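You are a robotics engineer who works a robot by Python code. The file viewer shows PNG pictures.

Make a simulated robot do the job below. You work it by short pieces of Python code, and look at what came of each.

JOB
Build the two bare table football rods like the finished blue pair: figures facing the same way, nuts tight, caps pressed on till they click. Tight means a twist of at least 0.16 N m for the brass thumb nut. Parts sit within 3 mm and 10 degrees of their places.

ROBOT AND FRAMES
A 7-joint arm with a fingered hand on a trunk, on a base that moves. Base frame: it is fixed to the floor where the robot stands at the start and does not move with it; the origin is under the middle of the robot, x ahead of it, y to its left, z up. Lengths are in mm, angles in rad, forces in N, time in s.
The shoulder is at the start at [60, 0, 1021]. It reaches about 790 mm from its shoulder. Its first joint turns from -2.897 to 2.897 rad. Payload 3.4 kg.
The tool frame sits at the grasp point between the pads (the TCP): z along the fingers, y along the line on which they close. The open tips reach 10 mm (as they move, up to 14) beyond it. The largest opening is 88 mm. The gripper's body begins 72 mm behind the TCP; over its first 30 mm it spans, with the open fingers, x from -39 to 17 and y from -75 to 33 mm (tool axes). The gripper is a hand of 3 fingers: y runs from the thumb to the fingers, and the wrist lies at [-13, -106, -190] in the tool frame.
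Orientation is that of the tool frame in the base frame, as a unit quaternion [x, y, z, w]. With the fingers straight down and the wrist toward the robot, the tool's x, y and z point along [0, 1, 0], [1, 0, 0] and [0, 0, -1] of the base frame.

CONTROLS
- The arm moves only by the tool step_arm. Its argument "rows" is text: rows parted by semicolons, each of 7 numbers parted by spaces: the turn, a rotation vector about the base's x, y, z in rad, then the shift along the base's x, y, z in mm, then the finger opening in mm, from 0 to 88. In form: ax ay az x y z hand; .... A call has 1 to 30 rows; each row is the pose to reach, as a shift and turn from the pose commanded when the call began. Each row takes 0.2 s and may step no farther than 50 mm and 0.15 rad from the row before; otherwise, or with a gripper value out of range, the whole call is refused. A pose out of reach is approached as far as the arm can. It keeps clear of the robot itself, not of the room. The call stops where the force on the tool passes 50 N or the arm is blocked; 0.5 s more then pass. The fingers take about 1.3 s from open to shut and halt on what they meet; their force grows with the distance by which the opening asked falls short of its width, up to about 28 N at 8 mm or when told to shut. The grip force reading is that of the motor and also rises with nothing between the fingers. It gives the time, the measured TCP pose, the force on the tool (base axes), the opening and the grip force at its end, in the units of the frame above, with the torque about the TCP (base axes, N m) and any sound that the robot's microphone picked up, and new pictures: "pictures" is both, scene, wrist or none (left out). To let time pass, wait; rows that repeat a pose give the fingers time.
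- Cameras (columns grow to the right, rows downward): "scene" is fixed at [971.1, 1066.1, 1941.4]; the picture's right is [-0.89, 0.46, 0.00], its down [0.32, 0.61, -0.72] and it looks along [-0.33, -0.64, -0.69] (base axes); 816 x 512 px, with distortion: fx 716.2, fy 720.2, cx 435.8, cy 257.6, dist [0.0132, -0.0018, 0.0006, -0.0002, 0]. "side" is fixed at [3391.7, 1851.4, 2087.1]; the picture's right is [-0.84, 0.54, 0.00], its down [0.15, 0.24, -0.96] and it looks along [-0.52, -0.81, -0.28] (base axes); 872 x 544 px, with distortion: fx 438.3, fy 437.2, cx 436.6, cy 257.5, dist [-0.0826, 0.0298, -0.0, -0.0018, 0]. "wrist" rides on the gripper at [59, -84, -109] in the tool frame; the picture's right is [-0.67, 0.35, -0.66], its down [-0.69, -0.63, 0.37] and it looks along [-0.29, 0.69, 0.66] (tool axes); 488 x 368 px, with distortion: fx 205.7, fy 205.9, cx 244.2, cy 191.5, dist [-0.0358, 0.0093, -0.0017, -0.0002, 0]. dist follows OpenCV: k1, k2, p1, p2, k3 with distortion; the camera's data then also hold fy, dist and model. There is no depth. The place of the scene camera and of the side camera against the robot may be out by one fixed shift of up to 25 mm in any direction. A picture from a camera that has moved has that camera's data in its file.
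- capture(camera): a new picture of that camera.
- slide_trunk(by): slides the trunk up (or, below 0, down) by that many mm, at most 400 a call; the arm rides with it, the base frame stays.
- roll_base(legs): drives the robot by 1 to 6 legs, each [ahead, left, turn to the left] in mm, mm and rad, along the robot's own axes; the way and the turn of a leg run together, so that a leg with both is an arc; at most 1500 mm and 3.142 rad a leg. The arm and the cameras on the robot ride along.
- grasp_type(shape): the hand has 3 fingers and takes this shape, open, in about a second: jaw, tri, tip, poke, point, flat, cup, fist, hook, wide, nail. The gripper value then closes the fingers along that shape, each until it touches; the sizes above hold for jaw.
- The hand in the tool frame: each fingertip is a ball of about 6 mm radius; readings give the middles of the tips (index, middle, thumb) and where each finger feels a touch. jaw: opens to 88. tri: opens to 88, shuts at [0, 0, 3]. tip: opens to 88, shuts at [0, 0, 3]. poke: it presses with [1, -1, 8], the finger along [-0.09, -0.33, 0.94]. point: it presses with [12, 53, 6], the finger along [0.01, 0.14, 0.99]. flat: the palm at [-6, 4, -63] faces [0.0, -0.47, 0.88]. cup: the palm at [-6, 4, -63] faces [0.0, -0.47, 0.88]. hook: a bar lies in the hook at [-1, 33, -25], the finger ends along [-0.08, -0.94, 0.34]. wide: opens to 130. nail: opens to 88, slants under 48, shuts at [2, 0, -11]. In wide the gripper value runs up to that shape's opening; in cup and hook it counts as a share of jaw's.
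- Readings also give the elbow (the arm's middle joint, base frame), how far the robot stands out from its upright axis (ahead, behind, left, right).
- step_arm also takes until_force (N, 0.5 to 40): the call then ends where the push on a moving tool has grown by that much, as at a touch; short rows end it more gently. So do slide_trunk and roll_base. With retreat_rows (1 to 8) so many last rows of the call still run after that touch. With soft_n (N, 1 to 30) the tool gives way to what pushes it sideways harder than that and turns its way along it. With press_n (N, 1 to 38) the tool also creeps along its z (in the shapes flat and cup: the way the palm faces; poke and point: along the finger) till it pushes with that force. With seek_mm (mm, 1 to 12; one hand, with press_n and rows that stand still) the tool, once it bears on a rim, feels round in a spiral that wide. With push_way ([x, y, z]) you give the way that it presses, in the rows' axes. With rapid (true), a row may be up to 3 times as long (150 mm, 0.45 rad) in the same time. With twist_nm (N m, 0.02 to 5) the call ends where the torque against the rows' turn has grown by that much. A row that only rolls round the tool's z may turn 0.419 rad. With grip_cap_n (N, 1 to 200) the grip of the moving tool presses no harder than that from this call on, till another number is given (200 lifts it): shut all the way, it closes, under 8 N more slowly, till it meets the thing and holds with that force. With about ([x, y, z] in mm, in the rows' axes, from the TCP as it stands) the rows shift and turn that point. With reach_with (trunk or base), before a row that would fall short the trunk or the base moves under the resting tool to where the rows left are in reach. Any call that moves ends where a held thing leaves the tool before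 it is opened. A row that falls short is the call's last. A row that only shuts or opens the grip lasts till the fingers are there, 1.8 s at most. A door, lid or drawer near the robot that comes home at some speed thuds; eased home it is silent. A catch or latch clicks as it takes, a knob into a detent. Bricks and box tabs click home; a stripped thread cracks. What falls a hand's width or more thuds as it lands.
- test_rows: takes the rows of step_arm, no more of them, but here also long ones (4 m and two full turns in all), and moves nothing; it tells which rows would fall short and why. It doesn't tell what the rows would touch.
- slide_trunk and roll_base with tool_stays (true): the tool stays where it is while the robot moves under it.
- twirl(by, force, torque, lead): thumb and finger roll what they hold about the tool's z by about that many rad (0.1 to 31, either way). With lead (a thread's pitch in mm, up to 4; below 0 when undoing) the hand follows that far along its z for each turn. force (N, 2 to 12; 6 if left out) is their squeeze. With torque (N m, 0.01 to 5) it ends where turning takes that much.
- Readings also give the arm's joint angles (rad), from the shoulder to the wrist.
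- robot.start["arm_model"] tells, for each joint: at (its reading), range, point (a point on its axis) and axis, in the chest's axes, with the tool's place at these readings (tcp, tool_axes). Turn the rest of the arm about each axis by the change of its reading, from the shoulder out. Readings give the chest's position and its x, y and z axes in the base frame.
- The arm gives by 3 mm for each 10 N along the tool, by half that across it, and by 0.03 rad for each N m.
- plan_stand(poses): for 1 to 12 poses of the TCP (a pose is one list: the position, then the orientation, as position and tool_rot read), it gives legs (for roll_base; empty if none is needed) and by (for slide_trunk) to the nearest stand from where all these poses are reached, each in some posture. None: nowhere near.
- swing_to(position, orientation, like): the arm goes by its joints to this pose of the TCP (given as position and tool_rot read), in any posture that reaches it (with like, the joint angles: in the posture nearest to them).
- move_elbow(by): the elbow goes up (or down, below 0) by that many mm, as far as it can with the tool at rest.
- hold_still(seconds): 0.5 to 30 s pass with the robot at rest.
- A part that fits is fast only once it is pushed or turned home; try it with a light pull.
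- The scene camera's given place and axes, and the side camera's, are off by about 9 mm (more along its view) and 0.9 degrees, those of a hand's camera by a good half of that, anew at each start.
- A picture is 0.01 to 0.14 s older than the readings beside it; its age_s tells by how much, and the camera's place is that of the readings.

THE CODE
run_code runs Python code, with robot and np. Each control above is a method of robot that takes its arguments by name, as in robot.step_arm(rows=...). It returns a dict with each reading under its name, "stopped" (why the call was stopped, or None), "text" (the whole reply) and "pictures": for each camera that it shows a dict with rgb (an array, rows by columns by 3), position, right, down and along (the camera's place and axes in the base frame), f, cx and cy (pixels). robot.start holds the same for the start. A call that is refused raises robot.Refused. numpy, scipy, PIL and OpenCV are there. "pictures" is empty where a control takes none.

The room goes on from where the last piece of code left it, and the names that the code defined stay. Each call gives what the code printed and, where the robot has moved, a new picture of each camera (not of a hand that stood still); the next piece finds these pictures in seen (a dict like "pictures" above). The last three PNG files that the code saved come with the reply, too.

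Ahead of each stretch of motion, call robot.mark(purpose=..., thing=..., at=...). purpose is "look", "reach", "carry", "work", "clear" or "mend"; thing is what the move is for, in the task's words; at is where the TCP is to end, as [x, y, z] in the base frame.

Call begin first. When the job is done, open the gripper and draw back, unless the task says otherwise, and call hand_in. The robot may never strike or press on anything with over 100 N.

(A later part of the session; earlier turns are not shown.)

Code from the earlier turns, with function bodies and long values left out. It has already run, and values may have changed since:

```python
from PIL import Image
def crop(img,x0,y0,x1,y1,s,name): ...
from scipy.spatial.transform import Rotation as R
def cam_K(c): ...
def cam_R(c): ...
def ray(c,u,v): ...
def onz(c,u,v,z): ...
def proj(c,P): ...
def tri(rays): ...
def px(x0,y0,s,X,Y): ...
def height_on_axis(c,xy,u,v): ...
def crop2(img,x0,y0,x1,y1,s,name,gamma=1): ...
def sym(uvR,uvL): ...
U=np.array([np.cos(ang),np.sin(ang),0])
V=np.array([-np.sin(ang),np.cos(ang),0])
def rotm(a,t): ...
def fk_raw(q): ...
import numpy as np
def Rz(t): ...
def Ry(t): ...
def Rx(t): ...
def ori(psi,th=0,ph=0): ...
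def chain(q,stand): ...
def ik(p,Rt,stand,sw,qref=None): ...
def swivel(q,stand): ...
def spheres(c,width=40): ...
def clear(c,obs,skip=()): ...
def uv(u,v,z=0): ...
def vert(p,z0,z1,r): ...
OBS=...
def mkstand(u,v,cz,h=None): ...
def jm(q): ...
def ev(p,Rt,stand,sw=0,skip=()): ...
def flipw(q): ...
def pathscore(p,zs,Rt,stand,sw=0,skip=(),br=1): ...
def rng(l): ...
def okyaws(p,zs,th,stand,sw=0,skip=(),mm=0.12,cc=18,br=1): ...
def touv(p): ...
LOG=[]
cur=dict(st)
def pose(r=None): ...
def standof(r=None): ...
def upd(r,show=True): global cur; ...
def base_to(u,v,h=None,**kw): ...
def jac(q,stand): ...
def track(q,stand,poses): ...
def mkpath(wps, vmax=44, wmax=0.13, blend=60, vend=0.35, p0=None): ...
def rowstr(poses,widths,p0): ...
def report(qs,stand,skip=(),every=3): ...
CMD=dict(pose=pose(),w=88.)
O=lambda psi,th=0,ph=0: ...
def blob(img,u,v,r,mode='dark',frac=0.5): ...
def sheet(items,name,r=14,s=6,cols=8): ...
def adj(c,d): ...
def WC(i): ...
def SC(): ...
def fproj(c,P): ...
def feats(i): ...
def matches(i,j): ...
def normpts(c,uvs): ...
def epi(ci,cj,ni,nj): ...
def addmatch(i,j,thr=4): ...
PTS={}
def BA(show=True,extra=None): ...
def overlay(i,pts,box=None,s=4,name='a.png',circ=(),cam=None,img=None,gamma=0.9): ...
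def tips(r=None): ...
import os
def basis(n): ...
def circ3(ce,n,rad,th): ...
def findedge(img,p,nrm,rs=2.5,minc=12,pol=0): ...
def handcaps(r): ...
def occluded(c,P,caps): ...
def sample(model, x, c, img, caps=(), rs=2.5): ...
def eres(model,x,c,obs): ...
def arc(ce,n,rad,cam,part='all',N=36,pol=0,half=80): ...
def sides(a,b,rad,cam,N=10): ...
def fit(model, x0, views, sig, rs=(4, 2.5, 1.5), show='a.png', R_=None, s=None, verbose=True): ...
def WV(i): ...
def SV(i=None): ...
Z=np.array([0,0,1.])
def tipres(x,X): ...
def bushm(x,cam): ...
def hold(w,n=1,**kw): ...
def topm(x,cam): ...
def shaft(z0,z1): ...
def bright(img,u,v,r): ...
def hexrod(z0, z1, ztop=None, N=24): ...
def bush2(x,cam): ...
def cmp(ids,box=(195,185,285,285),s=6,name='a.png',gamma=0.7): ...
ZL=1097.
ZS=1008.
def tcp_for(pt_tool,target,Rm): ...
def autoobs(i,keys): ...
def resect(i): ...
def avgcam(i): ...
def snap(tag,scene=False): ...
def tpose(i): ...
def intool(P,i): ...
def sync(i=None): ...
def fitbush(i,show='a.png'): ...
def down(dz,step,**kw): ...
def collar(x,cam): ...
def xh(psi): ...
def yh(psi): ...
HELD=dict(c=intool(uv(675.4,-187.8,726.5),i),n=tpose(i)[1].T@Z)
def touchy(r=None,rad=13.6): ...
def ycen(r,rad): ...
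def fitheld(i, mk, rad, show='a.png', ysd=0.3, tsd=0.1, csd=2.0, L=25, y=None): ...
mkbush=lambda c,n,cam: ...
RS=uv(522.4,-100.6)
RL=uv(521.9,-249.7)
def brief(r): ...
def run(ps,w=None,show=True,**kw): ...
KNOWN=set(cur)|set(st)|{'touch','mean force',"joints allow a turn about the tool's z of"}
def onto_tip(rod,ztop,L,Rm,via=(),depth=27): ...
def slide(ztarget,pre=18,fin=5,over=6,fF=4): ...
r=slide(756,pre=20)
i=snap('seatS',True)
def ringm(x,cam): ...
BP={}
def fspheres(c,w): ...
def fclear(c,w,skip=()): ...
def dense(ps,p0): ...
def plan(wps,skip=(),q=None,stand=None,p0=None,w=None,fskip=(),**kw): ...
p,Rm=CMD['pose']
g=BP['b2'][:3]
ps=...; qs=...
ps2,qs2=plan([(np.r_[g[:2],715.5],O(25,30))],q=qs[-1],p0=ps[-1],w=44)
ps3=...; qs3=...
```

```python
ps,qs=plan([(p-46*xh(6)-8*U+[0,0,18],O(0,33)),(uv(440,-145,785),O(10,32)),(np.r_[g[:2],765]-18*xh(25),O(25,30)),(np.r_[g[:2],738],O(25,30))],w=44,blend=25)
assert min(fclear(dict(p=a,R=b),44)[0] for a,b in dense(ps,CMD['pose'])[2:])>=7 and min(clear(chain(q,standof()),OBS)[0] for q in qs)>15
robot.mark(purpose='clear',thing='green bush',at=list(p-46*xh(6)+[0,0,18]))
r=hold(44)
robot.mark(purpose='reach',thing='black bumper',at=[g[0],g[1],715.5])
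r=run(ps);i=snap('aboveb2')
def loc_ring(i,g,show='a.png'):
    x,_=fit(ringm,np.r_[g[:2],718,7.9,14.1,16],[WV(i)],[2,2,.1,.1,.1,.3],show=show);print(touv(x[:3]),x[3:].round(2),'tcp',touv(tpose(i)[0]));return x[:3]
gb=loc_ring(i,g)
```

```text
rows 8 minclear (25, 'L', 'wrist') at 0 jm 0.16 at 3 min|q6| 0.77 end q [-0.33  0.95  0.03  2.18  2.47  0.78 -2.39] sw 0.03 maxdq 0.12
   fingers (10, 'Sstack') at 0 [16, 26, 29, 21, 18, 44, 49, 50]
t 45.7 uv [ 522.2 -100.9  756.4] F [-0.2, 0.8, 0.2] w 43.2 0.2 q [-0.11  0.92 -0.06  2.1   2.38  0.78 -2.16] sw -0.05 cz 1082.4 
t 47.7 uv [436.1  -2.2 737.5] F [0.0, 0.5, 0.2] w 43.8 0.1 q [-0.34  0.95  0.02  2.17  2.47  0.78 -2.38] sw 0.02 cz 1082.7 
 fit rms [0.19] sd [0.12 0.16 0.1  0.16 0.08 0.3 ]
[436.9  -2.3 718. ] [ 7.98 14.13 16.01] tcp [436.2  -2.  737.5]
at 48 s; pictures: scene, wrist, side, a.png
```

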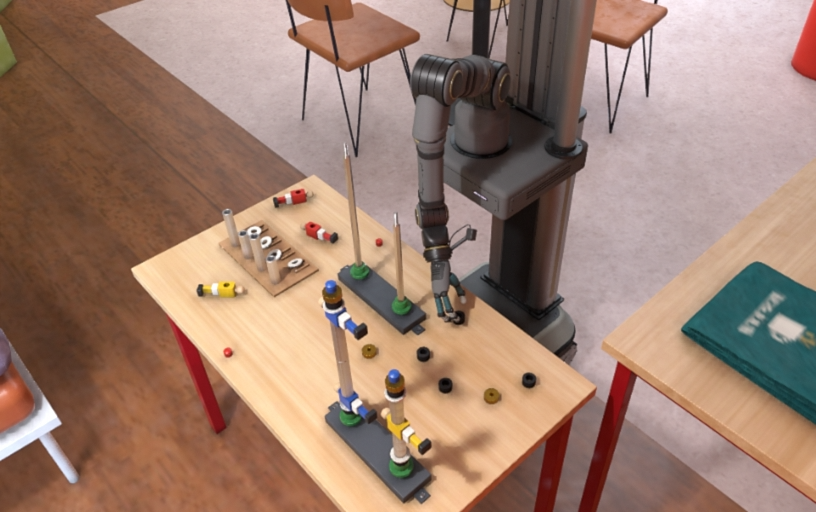

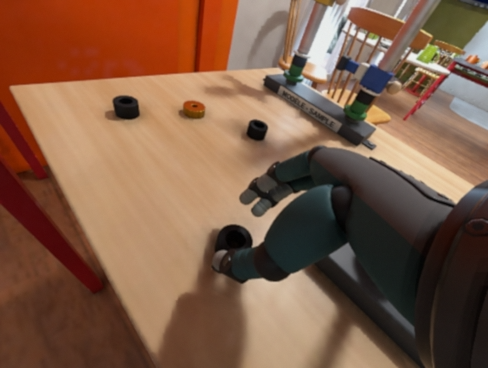

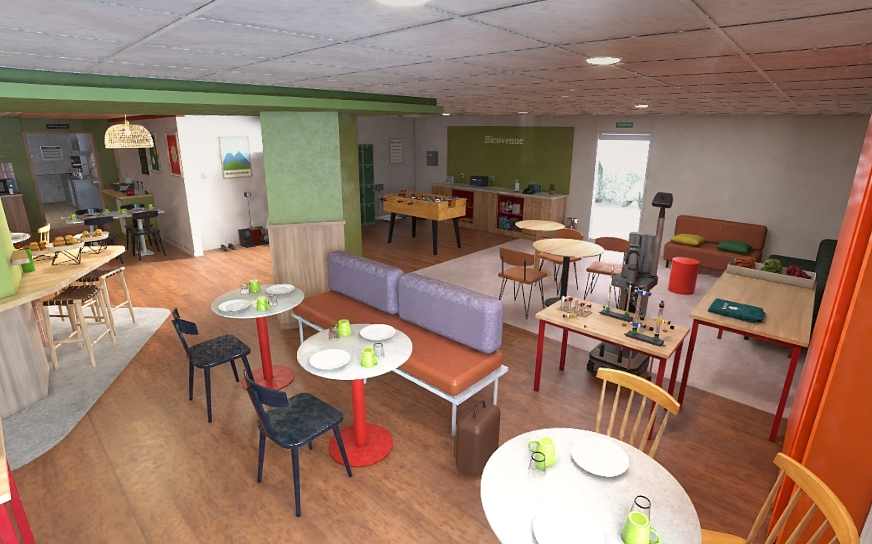

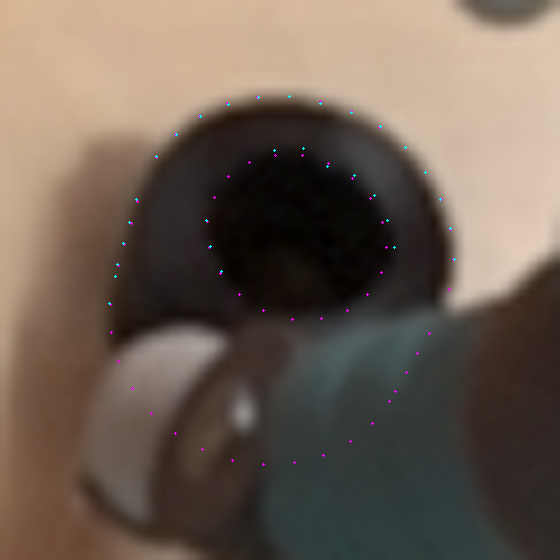

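```python
def pick(i,g,ztcp,Rm,w,force=10):
    sync(i);r=run(mkpath([(np.r_[g[:2],ztcp],Rm)],vmax=22,p0=CMD['pose']),w=w)
    r=hold(0,grip_cap_n=force);print('   tips',r['fingertips'],'touch',r.get('touch'));j=snap('grip')
    HELD.clear();HELD.update(c=intool(g,j),n=tpose(j)[1].T@Z);return j
mkring=lambda c,n,cam,rb=7.95,ro=14.1,h=16:[arc(c,n,ro,cam,'far',N=30,half=85),arc(c-n*h,n,ro,cam,'near',N=30,half=80),arc(c,n,rb,cam,N=24)]+sides(c-n*2,c-n*(h-2),ro,cam,N=6)
i=pick(i,gb,715.5,O(25,30),42);fitheld(i,mkring,14,L=16)
sync(i)
ps,qs=plan([(np.r_[gb[:2],800],O(25,30)),(uv(452,-35,1000),O(14,30)),(RS+[0,0,1045]+8*(V-U),O(6,30)),(RS+[0,0,1034],O(6,30))],w=22,blend=40)
```

```text
t 48.8 uv [436.5  -2.8 715.5] F [0.3, -1.1, -0.5] w 42.3 0.2 q [-0.35  1.04  0.01  2.11  2.48  0.81 -2.4 ] sw 0.01 cz 1082.7 
t 50.2 uv [436.4  -2.8 715.5] F [0.0, 1.5, -0.3] w 23.2 9.7 q [-0.35  1.04  0.01  2.11  2.48  0.81 -2.4 ] sw 0.01 cz 1082.7 
   tips [[5.5, 14.7, 3.0], [-9.4, 16.4, 2.8], [1.0, -18.3, 2.0]] touch [[5.3, 12.2, 2.5], [-6.9, 11.8, 3.7], [0.0, -15.2, 2.6]]
ytouch -1.12 top [436.3  -3.8 718.4] bottom [436.   -3.8 702.4] tool [ 1.81 -1.12 -2.81] lean [29.4  1.2] tcp [437.4  -3.4 715. ]
 rows 11 minclear (39, 'S', 'hand') at 5 jm 0.1 at 5 min|q6| 0.39 end q [-0.02 -0.04  0.05  2.23  1.09  0.49 -0.72] sw -0.0 maxdq 0.39
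   fingers (16, 'S') at 8 [49, 74, 74, 66, 57, 49, 40, 29, 16, 21, 16]
at 50 s; pictures: scene, wrist, side, a.png
```

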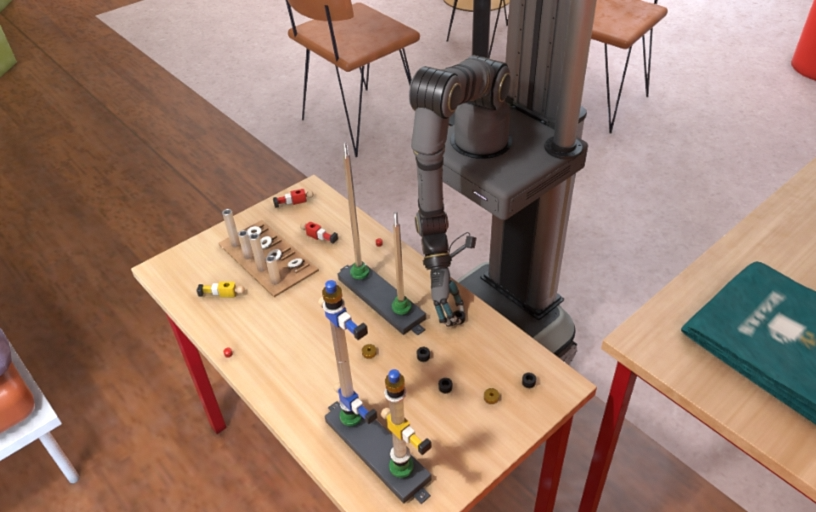

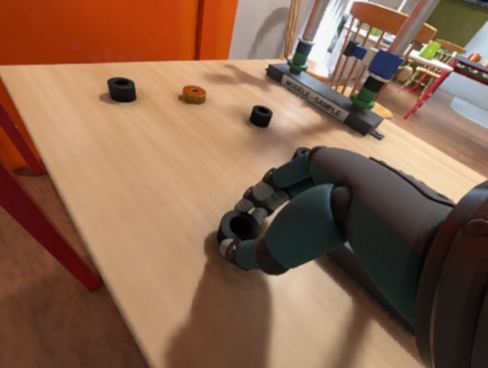

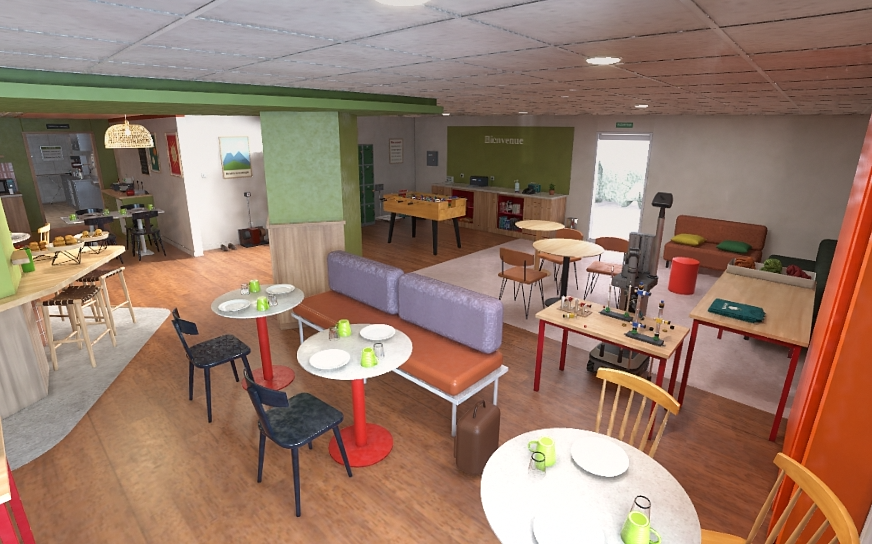

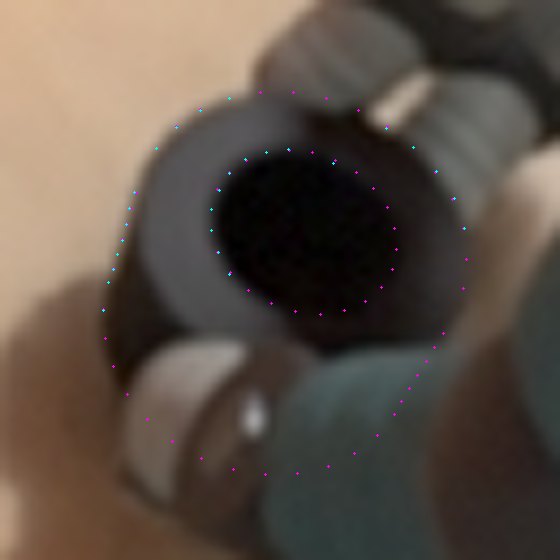

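```python
def partclear(ps,L,rad,p0=None):
    out=[]
    for p,Rm in dense(ps,p0 or CMD['pose']):
        best=1e9
        for t in np.linspace(0,L,4):
            c=p+Rm@(HELD['c']-t*HELD['n'])
            for nm,(a,b,r) in OBS.items():
                ab=b-a;s=np.clip((c-a)@ab/(ab@ab),0,1);d=c-a-s*ab;dh=np.hypot(*d[:2])-rad-r;dv=abs(d[2])-r
                best=min(best,np.hypot(max(dh,0),max(dv,0)) if max(dh,dv)>0 else max(dh,dv))
        out.append(round(best))
    print('   part',out[2::3],'min',min(out[3:]))
robot.mark(purpose='carry',thing='black bumper onto the short rod',at=[RS[0],RS[1],770])
ps,qs=plan([(np.r_[gb[:2],800],O(25,30)),(uv(462,-30,1030),O(20,30)),(RS+[0,0,1052]+6*(V-U),O(6,30)),(RS+[0,0,1038],O(6,30))],w=22,blend=40);partclear(ps,16,14)
r=run(ps);i=snap('aboveS');print(r['fingertips'],r.get('touch'));fitheld(i,mkring,14,L=16)
```

```text
rows 12 minclear (40, 'S', 'hand') at 5 jm 0.16 at 5 min|q6| 0.45 end q [-0.03 -0.05  0.05  2.22  1.06  0.5  -0.7 ] sw -0.0 maxdq 0.34
   fingers (20, 'S') at 11 [49, 73, 75, 69, 63, 56, 50, 54, 45, 28, 27, 20]
   part [61, 72, 96, 100, 94, 87, 81, 72, 50, 26, 26, 15] min 15
t 53.3 uv [ 522.6  -99.5 1037.3] F [0.7, -0.3, -0.3] w 21.6 9.9 q [-0.03 -0.04  0.05  2.21  1.06  0.5  -0.69] sw -0.0 cz 1082.3 
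[[6.1, 14.7, 3.6], [-9.0, 14.6, 3.2], [1.0, -18.3, 2.0]] [[5.2, 12.2, 3.3], [-6.8, 11.7, 3.7], [0.4, -15.3, 1.7]]
ytouch -1.21 top [ 520.9  -99.6 1042. ] bottom [ 519.9  -98.6 1026.1] tool [ 2.91 -1.21 -3.34] lean [26.5  3. ] tcp [ 522.2 -100.3 1037.7]
at 53 s; pictures: scene, wrist, side, a.png
```

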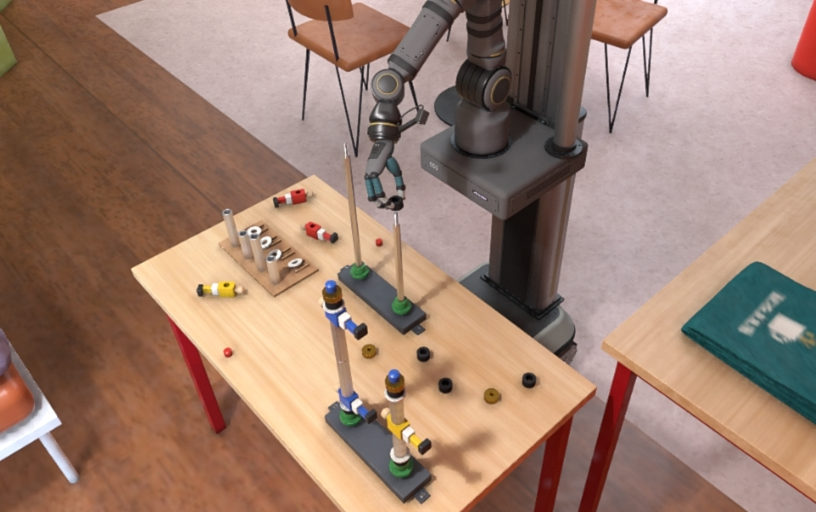

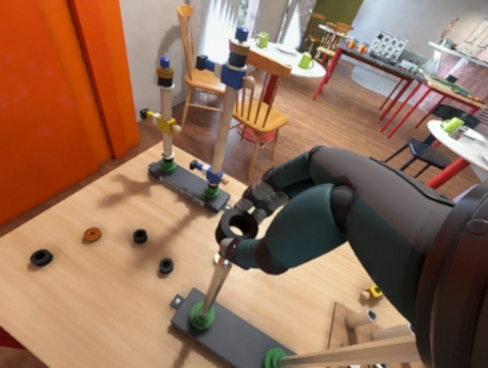

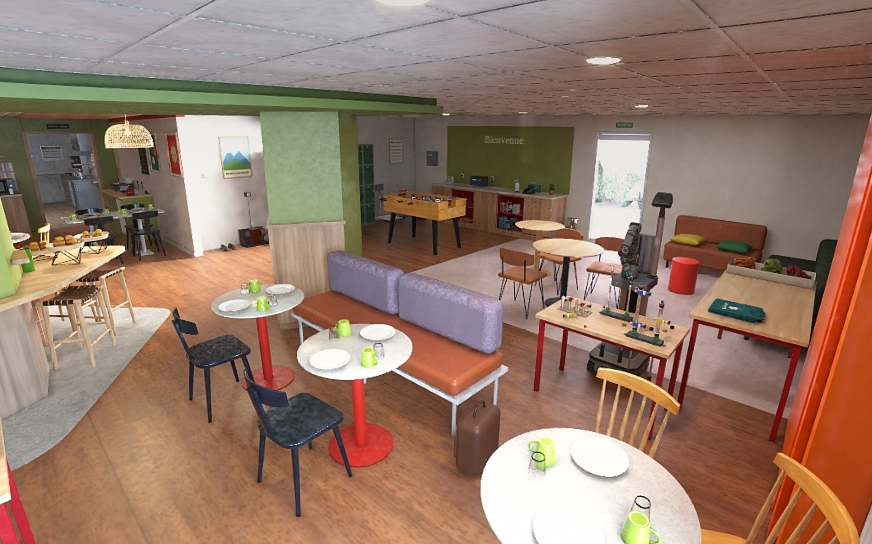

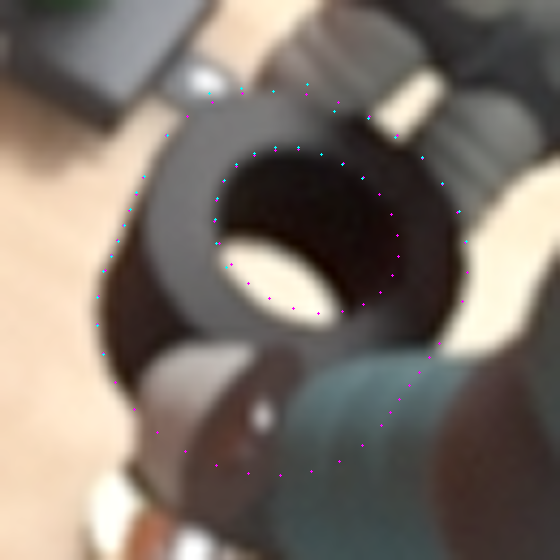

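```python
KNOWN|={f'stopped in row {k}' for k in range(31)}
def onto_tip(rod,ztop,L,Rm,via=(),depth=27,aim=None,gap=6):
    bot=HELD['c']-L*HELD['n'];a=tcp_for(HELD['c']-(L if aim is None else aim)*HELD['n'],rod,Rm);a[2]=tcp_for(bot,rod+[0,0,ztop+gap],Rm)[2]
    ps=mkpath(list(via)+[(a,Rm)],vmax=30,vend=0.6,blend=12,p0=CMD['pose'])
    ps+=[(a-[0,0,d],Rm) for d in np.linspace(0,gap+depth,4)[1:]]
    qs=track(np.array(cur['joint angles']),standof(),ps);report(qs,standof())
    return run(ps)
sync(i);r=onto_tip(RS,ZS,16,O(6,30),aim=10)
r=slide(757+16-3.5,pre=20);i=snap('seat b S',True);brief(r)
```

```text
rows 4 minclear (40, 'L', 'wrist') at 2 jm 0.3 at 3 min|q6| 0.44 end q [-0.03  0.07  0.04  2.27  1.34  0.44 -1.02] sw 0.0 maxdq 0.08
t 54.7 uv [ 525.2 -102.6  993.6] F [0.1, 0.2, -0.5] w 21.7 9.4 q [-0.02  0.07  0.04  2.26  1.33  0.45 -1.  ] sw 0.0 cz 1082.3 
t 56.1 uv [ 523.9 -101.4  973.6] F [-0.9, -1.3, 0.9] w 21.4 9.7 q [-0.02  0.12  0.05  2.28  1.47  0.43 -1.16] sw 0.01 cz 1082.3 
 rows 8 minclear (16, 'S', 'hand') at 1 jm 0.27 at 1 min|q6| 0.43 end q [-0.1   0.83 -0.03  2.15  2.41  0.69 -2.21] sw -0.02 maxdq 0.25
t 58.4 uv [ 523.6 -101.9  774.4] F [-2.3, 0.9, 2.3] w 20.7 9.7 q [-0.12  0.83 -0.05  2.14  2.4   0.7  -2.18] sw -0.04 cz 1082.3 
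t 59.4 uv [ 525.5 -101.7  771.6] F [-2.8, 0.4, 2.2] w 20.8 9.7 q [-0.12  0.84 -0.05  2.14  2.4   0.7  -2.18] sw -0.04 cz 1082.2 | STOP stopped in row 3: the force on the tool changed by as much as was asked; the commanded pos
   stop: stopped in row 3: the force on the tool  | sound: [] tips [[5.9, 14.0, 3.0], [-9.5, 13.9, 1.4], [1.1, -19.0, 1.5]] touch [[6.4, 10.3, 2.8], [-6.6, 10.7, 5.3], [0.7, -16.2, 2.8]]
at 59 s; pictures: scene, wrist, side
```

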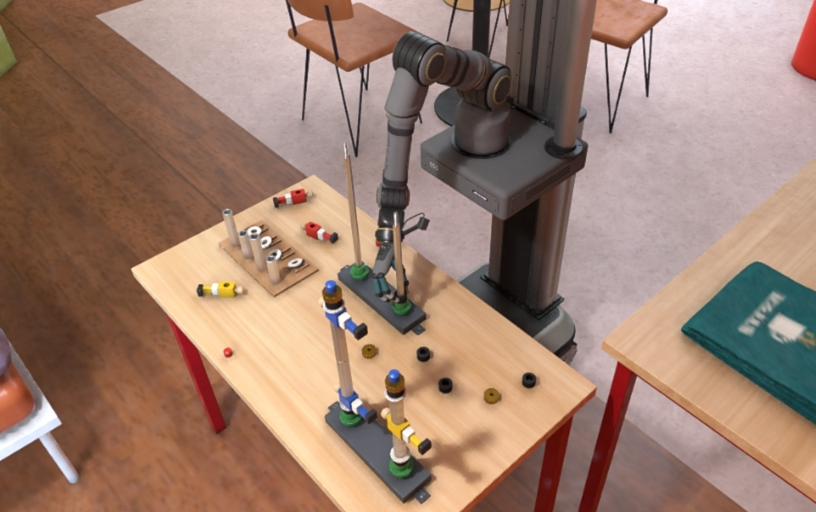

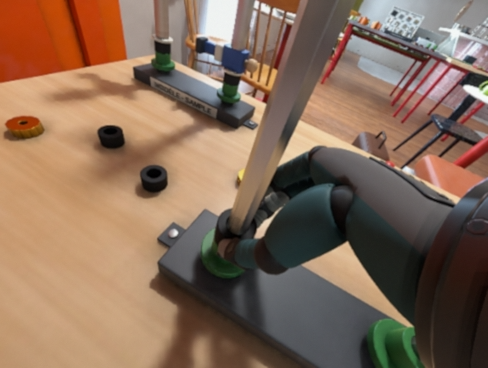

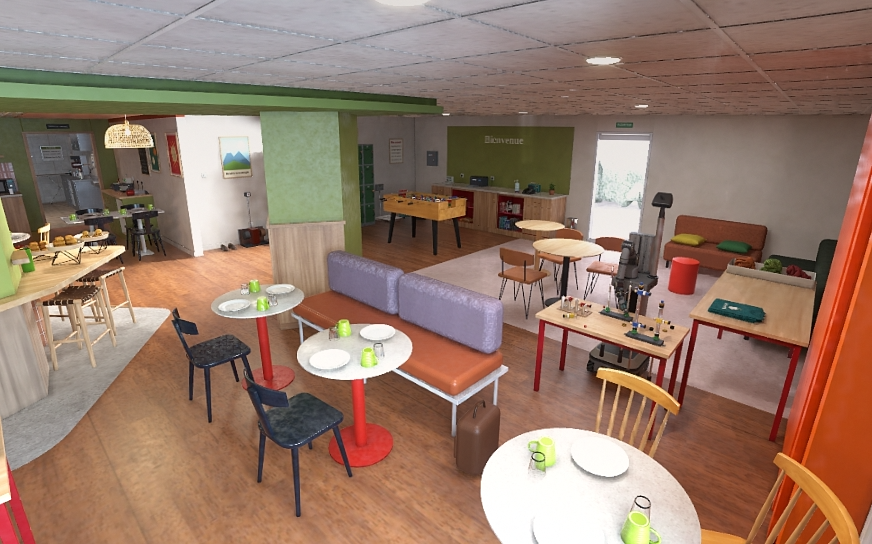

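```python
OBS['Sstack']=vert(RS,735,760,15)
sync(i);p,Rm=CMD['pose'];g=BP['b4'][:3]
ps,qs=plan([(p-46*xh(6)-8*U+[0,0,14],O(0,31)),(uv(436,-140,795),O(10,30)),(uv(420,20,790),O(28,30)),(np.r_[g[:2],765]-18*xh(42),O(42,30)),(np.r_[g[:2],738],O(42,30))],w=44,blend=30)
print(qs[:,4].round(2))
def safe(ps,qs,w,fmin=7,cmin=15,skipn=2):
    f=min(fclear(dict(p=a,R=b),w)[0] for a,b in dense(ps,CMD['pose'])[skipn:]);c=min(clear(chain(q,standof()),OBS)[0] for q in qs);m=min(jm(q) for q in qs)
    assert f>=fmin and c>=cmin and m>0.05,(f,c,m)
safe(ps,qs,44)
robot.mark(purpose='clear',thing='black bumper',at=list(p-46*xh(6)+[0,0,14]))
r=hold(44)
robot.mark(purpose='reach',thing='second black bumper',at=[g[0],g[1],715.5])
r=run(ps);i=snap('aboveb4');gb=loc_ring(i,g)
```

```text
rows 14 minclear (27, 'L', 'wrist') at 0 jm 0.1 at 3 min|q6| 0.19 end q [-0.49  1.24  0.39  1.42  2.04  0.21 -2.05] sw 0.4 maxdq 0.24
   fingers (9, 'Sstack') at 0 [17, 26, 24, 27, 25, 49, 85, 113, 143, 165, 188, 215, 225, 228]
[2.39 2.36 2.31 2.31 2.36 2.41 2.44 2.44 2.42 2.36 2.24 2.   1.98 2.04]
t 61.0 uv [ 525.2 -101.8  772.4] F [0.0, 0.0, 0.6] w 42.7 0.0 q [-0.12  0.84 -0.05  2.14  2.4   0.7  -2.18] sw -0.04 cz 1082.3 
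t 64.3 uv [451.9 220.7 738.4] F [-0.1, 0.4, 0.3] w 43.5 0.2 q [-0.49  1.25  0.38  1.42  2.03  0.22 -2.03] sw 0.39 cz 1082.7 
 fit rms [0.16] sd [0.09 0.17 0.1  0.14 0.08 0.3 ]
[451.5 221.2 718. ] [ 7.99 14.1  16.02] tcp [452.4 220.5 738. ]
at 64 s; pictures: scene, wrist, side, a.png
```

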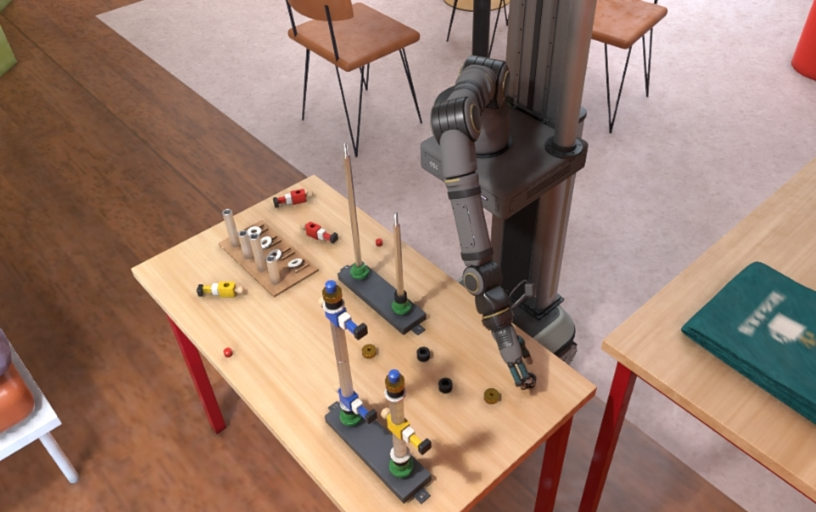

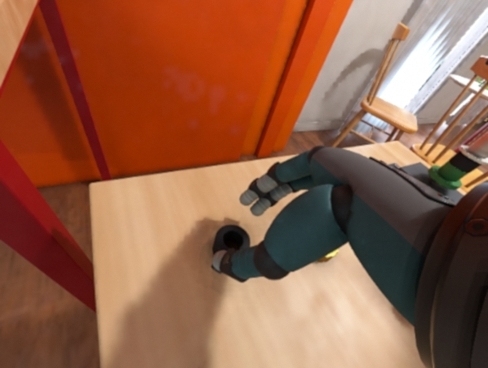

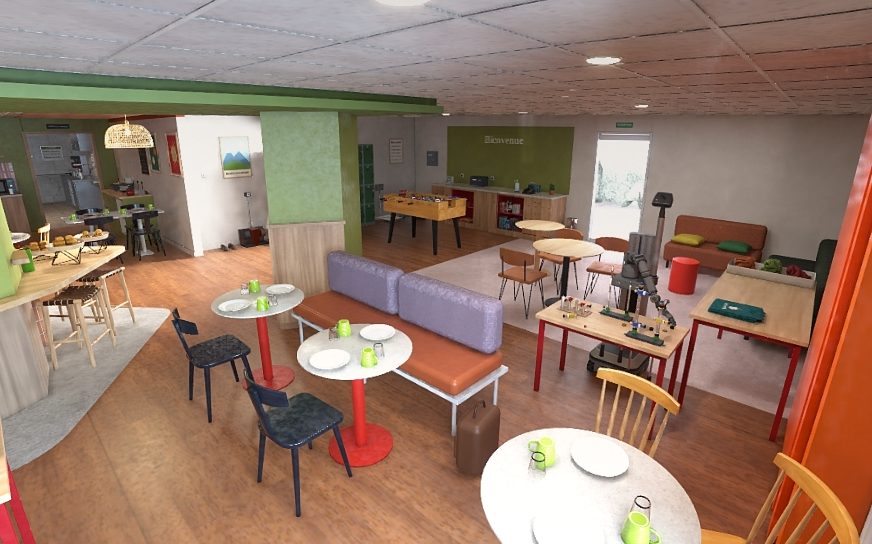

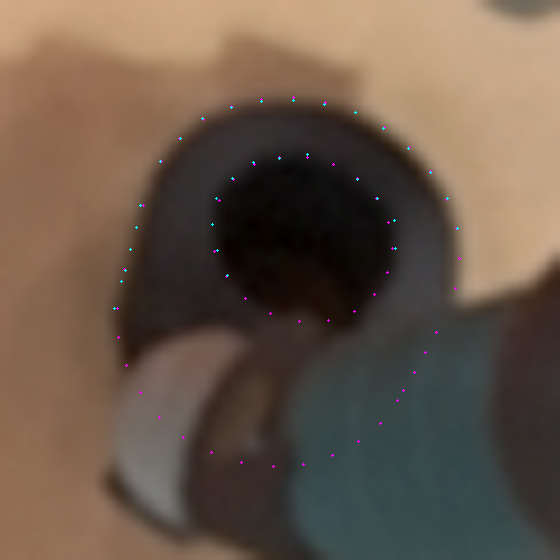

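```python
i=pick(i,gb,715.5,O(42,30),42);fitheld(i,mkring,14,L=16)
sync(i)
ps,qs=plan([(np.r_[gb[:2],790],O(42,30)),(uv(465,20,1040),O(38,30)),(uv(505,-190,1140),O(26,30)),(RL+[0,0,1140],O(22,30)),(RL+[0,0,1127],O(22,30))],w=22,blend=50);partclear(ps,16,14)
print([round(swivel(q,standof()),2) for q in qs])
ps4,qs4=plan([(RL+[0,0,770],O(22,30))],q=qs[-1],p0=ps[-1])
```

```text
t 65.4 uv [451.2 221.8 714.7] F [-0.8, -0.6, -0.6] w 41.9 0.0 q [-0.53  1.31  0.34  1.36  2.05  0.25 -2.04] sw 0.37 cz 1082.7 
t 66.8 uv [451.2 221.8 714.8] F [0.2, -0.3, 0.5] w 20.1 10.2 q [-0.53  1.31  0.34  1.36  2.05  0.25 -2.04] sw 0.37 cz 1082.7 
   tips [[5.7, 15.3, 4.6], [-8.7, 15.4, 3.2], [-0.2, -18.0, 3.2]] touch [[5.7, 12.1, 4.6], [-7.0, 13.1, 4.9], [0.1, -13.5, 2.9]]
ytouch 0.08 top [450.9 221.4 717.6] bottom [450.7 221.7 701.6] tool [ 1.28  0.05 -1.64] lean [28.6 -0.3] tcp [451.  221.2 715.5]
 rows 18 minclear (78, 'L', 'hand') at 13 jm 0.48 at 9 min|q6| 0.1 end q [ 0.38  0.08 -0.04  1.77  0.85  1.25 -0.9 ] sw -0.0 maxdq 0.37
   fingers (20, 'L') at 17 [231, 243, 247, 222, 196, 171, 146, 125, 114, 106, 84, 70, 77, 88, 66, 39, 30, 20]
   part [258, 257, 248, 236, 232, 208, 182, 156, 130, 102, 77, 65, 76, 90, 55, 28, 26, 14] min 14
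[np.float64(0.37), np.float64(0.4), np.float64(0.43), np.float64(0.49), np.float64(0.41), np.float64(0.28), np.float64(0.18), np.float64(0.11), np.float64(0.06), np.float64(0.02), np.float64(0.0), np.float64(-0.01), np.float64(-0.01), np.float64(-0.01), np.float64(-0.0), np.float64(-0.0), np.float64(-0.0), np.float64(-0.0)]
 rows 10 minclear (14, 'L', 'hand') at 2 jm 0.54 at 4 min|q6| 0.76 end q [ 0.49  0.93  0.07  1.88  1.38  0.76 -1.9 ] sw 0.06 maxdq 0.14
at 67 s; pictures: scene, wrist, side, a.png
```

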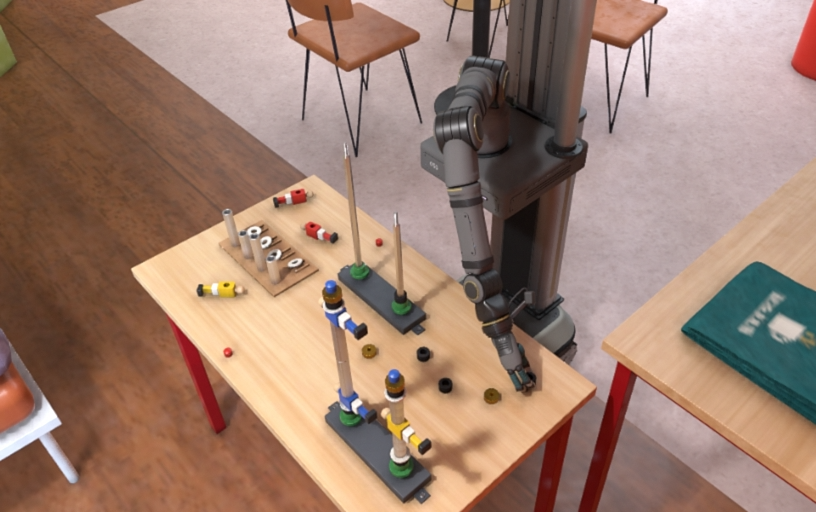

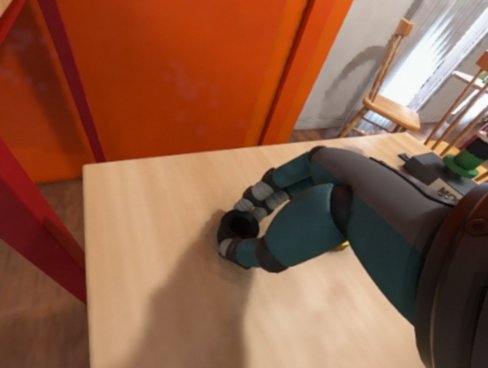

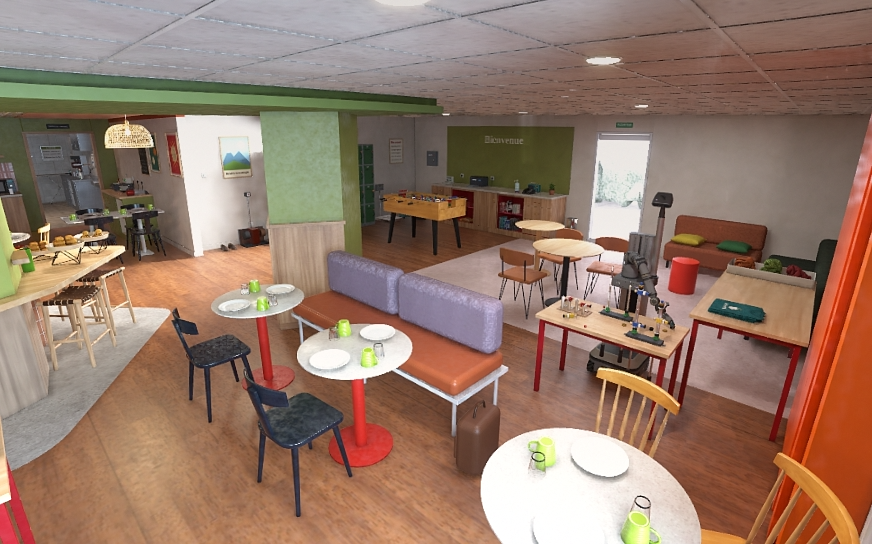

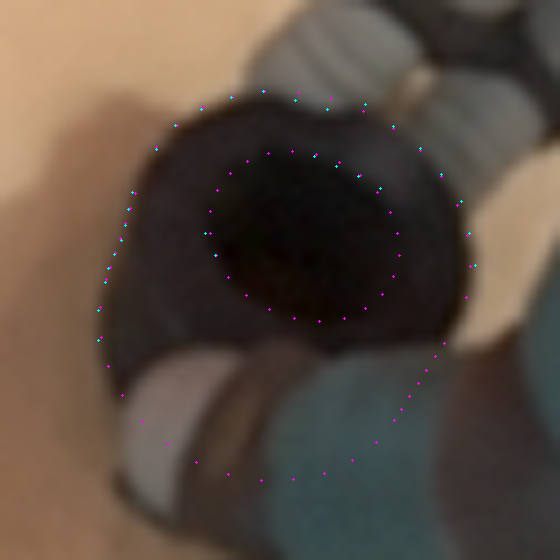

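```python
robot.mark(purpose='carry',thing='black bumper onto the long rod',at=[RL[0],RL[1],771])
ps,qs=plan([(np.r_[gb[:2],790]-15*V,O(50,30)),(uv(470,20,1040),O(42,30)),(uv(505,-190,1140),O(26,30)),(RL+[0,0,1140],O(22,30)),(RL+[0,0,1125],O(22,30))],w=22,blend=50);partclear(ps,16,14)
safe(ps,qs,22)
r=run(ps);i=snap('aboveL',True);print(r['fingertips'],r.get('touch'));fitheld(i,mkring,14,L=16)
```

```text
rows 18 minclear (67, 'S', 'wrist') at 4 jm 0.53 at 10 min|q6| 0.21 end q [ 0.24  0.08 -0.19  1.78  0.87  1.25 -0.91] sw -0.02 maxdq 0.42
   fingers (18, 'L') at 17 [226, 232, 234, 210, 185, 161, 137, 117, 108, 101, 82, 70, 78, 86, 64, 37, 29, 18]
   part [253, 246, 236, 226, 224, 200, 175, 150, 125, 97, 73, 64, 77, 87, 53, 28, 25, 12] min 12
t 71.0 uv [ 521.7 -250.2 1124.5] F [-0.2, -0.1, 0.5] w 19.8 10.2 q [ 0.24  0.09 -0.19  1.77  0.87  1.25 -0.9 ] sw -0.02 cz 1080.8 
[[3.6, 14.8, 4.5], [-9.2, 14.7, 2.8], [-0.1, -17.9, 1.7]] [[4.0, 13.0, 4.1], [-7.6, 11.9, 4.3], [0.2, -14.3, 2.0]]
ytouch -0.49 top [ 521.4 -249.7 1128.2] bottom [ 520.7 -248.7 1112.2] tool [ 1.93 -0.51 -2.97] lean [26.   1.3] tcp [ 522.  -249.6 1124.6]
at 71 s; pictures: scene, wrist, side, a.png
```

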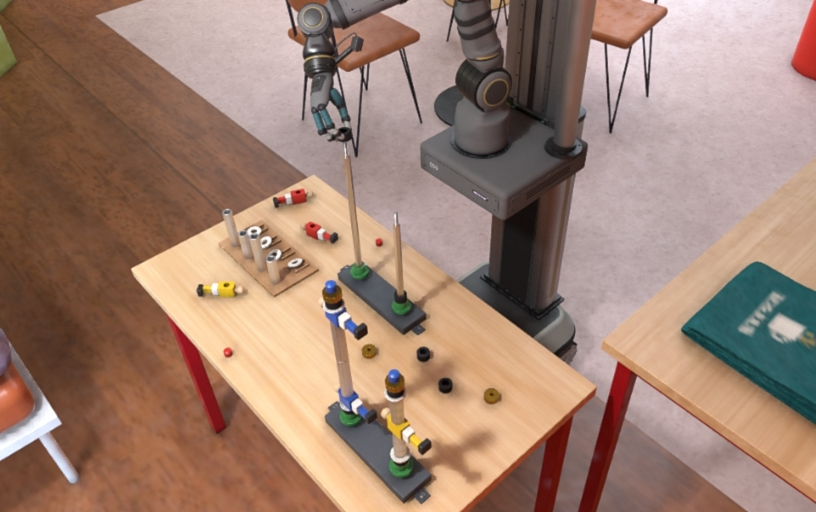

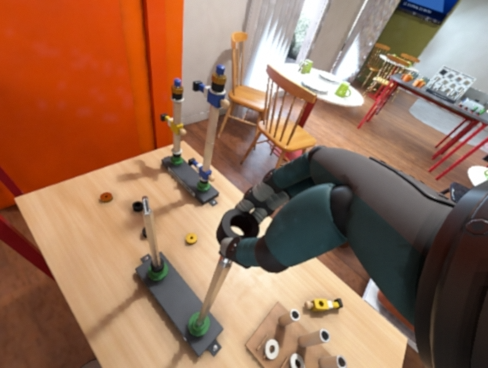

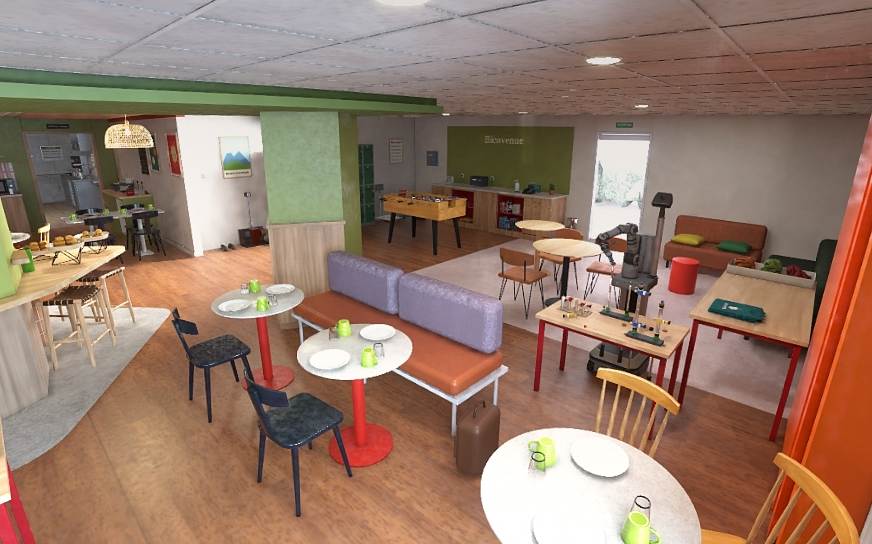

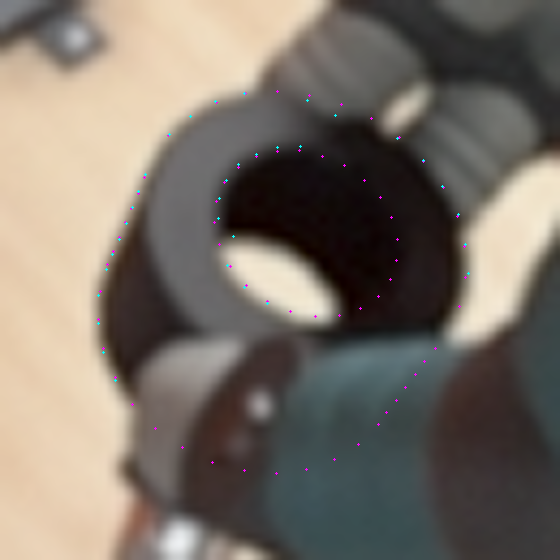

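```python
HELD['n'][1]=0;HELD['n']/=np.linalg.norm(HELD['n'])
sync(i);r=onto_tip(RL,ZL,16,O(22,30),aim=9)
r=slide(771,pre=20);i=snap('seat b L',True);brief(r)
def washm(x,cam):
    n=np.array([x[3],x[4],1.]);n/=np.linalg.norm(n);c=x[:3]
    return [arc(c,n,x[6],cam,'all',N=40,pol=0),arc(c,n,x[5],cam,'all',N=24)]
WP={}
for k,(uvS,uv3,uv2) in dict(wA=((724,745),(417,833),(351,511)),wB=((528,672),(558,882),(487,577)),wC=((452,560),(645,982),(561,661)),wD=((352,462),(747,1072),(641,731))).items():
    c0,e=tri([ray(SC(),*px(215,180,9,*uvS)),ray(WC(3),*px(0,0,3,*uv3)),ray(WC(2),*px(0,30,4,*uv2))])
    best=None
    for n0 in ([0,0],-0.4*V[:2],0.4*V[:2],0.35*U[:2]):
        x,ob=fit(washm,np.r_[c0,n0,8,18],[WV(2),WV(3),SV()],[2,2,2,.3,.3,.3,.5],show=None,verbose=False,rs=(3,2,1.5))
        sc_=sum(np.sum(np.exp(-(eres(washm,x,c,o)/0.4)**2)) for (c,_,_),o in zip([WV(2),WV(3),SV()],ob))
        if best is None or sc_>best[0]:best=(sc_,x)
    x,_=fit(washm,best[1],[WV(2),WV(3),SV()],[2,2,2,.3,.3,.3,.5],show=k+'.png',rs=(1.5,));WP[k]=x
    n=np.r_[x[3:5],1];print(k,touv(x[:3]),'normal slope u,v',round(n@U,2),round(n@V,2),'tilt',round(np.degrees(np.arctan(np.hypot(*x[3:5])))),x[5:].round(2))
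Image.fromarray(np.vstack([np.array(Image.open(k+'.png').resize((1260,420))) for k in WP])).save('a.png')
for k in WP:os.remove(k+'.png')
```

```text
rows 4 minclear (41, 'L', 'hand') at 3 jm 0.71 at 3 min|q6| 1.18 end q [ 0.24  0.13 -0.19  1.86  0.91  1.18 -1.01] sw -0.03 maxdq 0.03
t 72.3 uv [ 522.6 -251.3 1080.2] F [-0.3, -0.2, 0.6] w 19.8 10.2 q [ 0.24  0.13 -0.19  1.86  0.91  1.18 -1.02] sw -0.03 cz 1080.8 
t 73.7 uv [ 521.  -251.5 1061.8] F [-0.9, 0.1, 0.5] w 19.5 10.5 q [ 0.25  0.16 -0.19  1.9   0.94  1.14 -1.07] sw -0.03 cz 1080.8 
 rows 11 minclear (15, 'L', 'hand') at 1 jm 0.55 at 4 min|q6| 0.84 end q [ 0.37  0.91 -0.05  1.88  1.44  0.84 -1.89] sw -0.04 maxdq 0.1
t 76.4 uv [ 522.1 -250.   776.6] F [-2.6, -0.7, 1.8] w 19.7 10.2 q [ 0.39  0.91 -0.03  1.88  1.43  0.82 -1.89] sw -0.03 cz 1080.8 
t 77.4 uv [ 522.9 -251.   773.1] F [0.2, -0.3, 0.4] w 19.8 10.8 q [ 0.39  0.92 -0.03  1.88  1.44  0.82 -1.9 ] sw -0.02 cz 1080.7 | STOP stopped in row 3: the force on the tool changed by as much as was asked; the commanded pos
   stop: stopped in row 3: the force on the tool  | sound: [] tips [[5.7, 14.8, 4.3], [-10.4, 15.3, 3.6], [0.3, -17.9, 1.5]] touch [[4.7, 11.6, 3.6], [-7.0, 12.4, 5.7], [-0.7, -13.9, 2.5]]
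 fit rms [0.23, 0.19, 0.39] sd [0.07 0.09 0.2  0.02 0.02 0.07 0.08]
wA [ 605.5 -399.4  719.9] normal slope u,v 0.02 -0.38 tilt 21 [ 7.67 18.01]
 fit rms [0.44, 0.19, 0.32] sd [0.1  0.09 0.23 0.02 0.01 0.1  0.1 ]
wB [ 625.5 -458.3  718.4] normal slope u,v 0.27 -0.12 tilt 17 [ 7.17 18.22]
 fit rms [0.21, 0.21, 0.45] sd [0.1  0.08 0.24 0.01 0.01 0.1  0.1 ]
wC [ 616.8 -512.2  719.7] normal slope u,v 0.3 -0.14 tilt 18 [ 7.36 18.06]
 fit rms [0.27, 0.15, 0.37] sd [0.11 0.1  0.24 0.02 0.02 0.1  0.1 ]
wD [ 614.  -564.1  721.9] normal slope u,v -0.02 -0.04 tilt 3 [ 7.39 18.11]
at 77 s; pictures: scene, wrist, side, a.png
```

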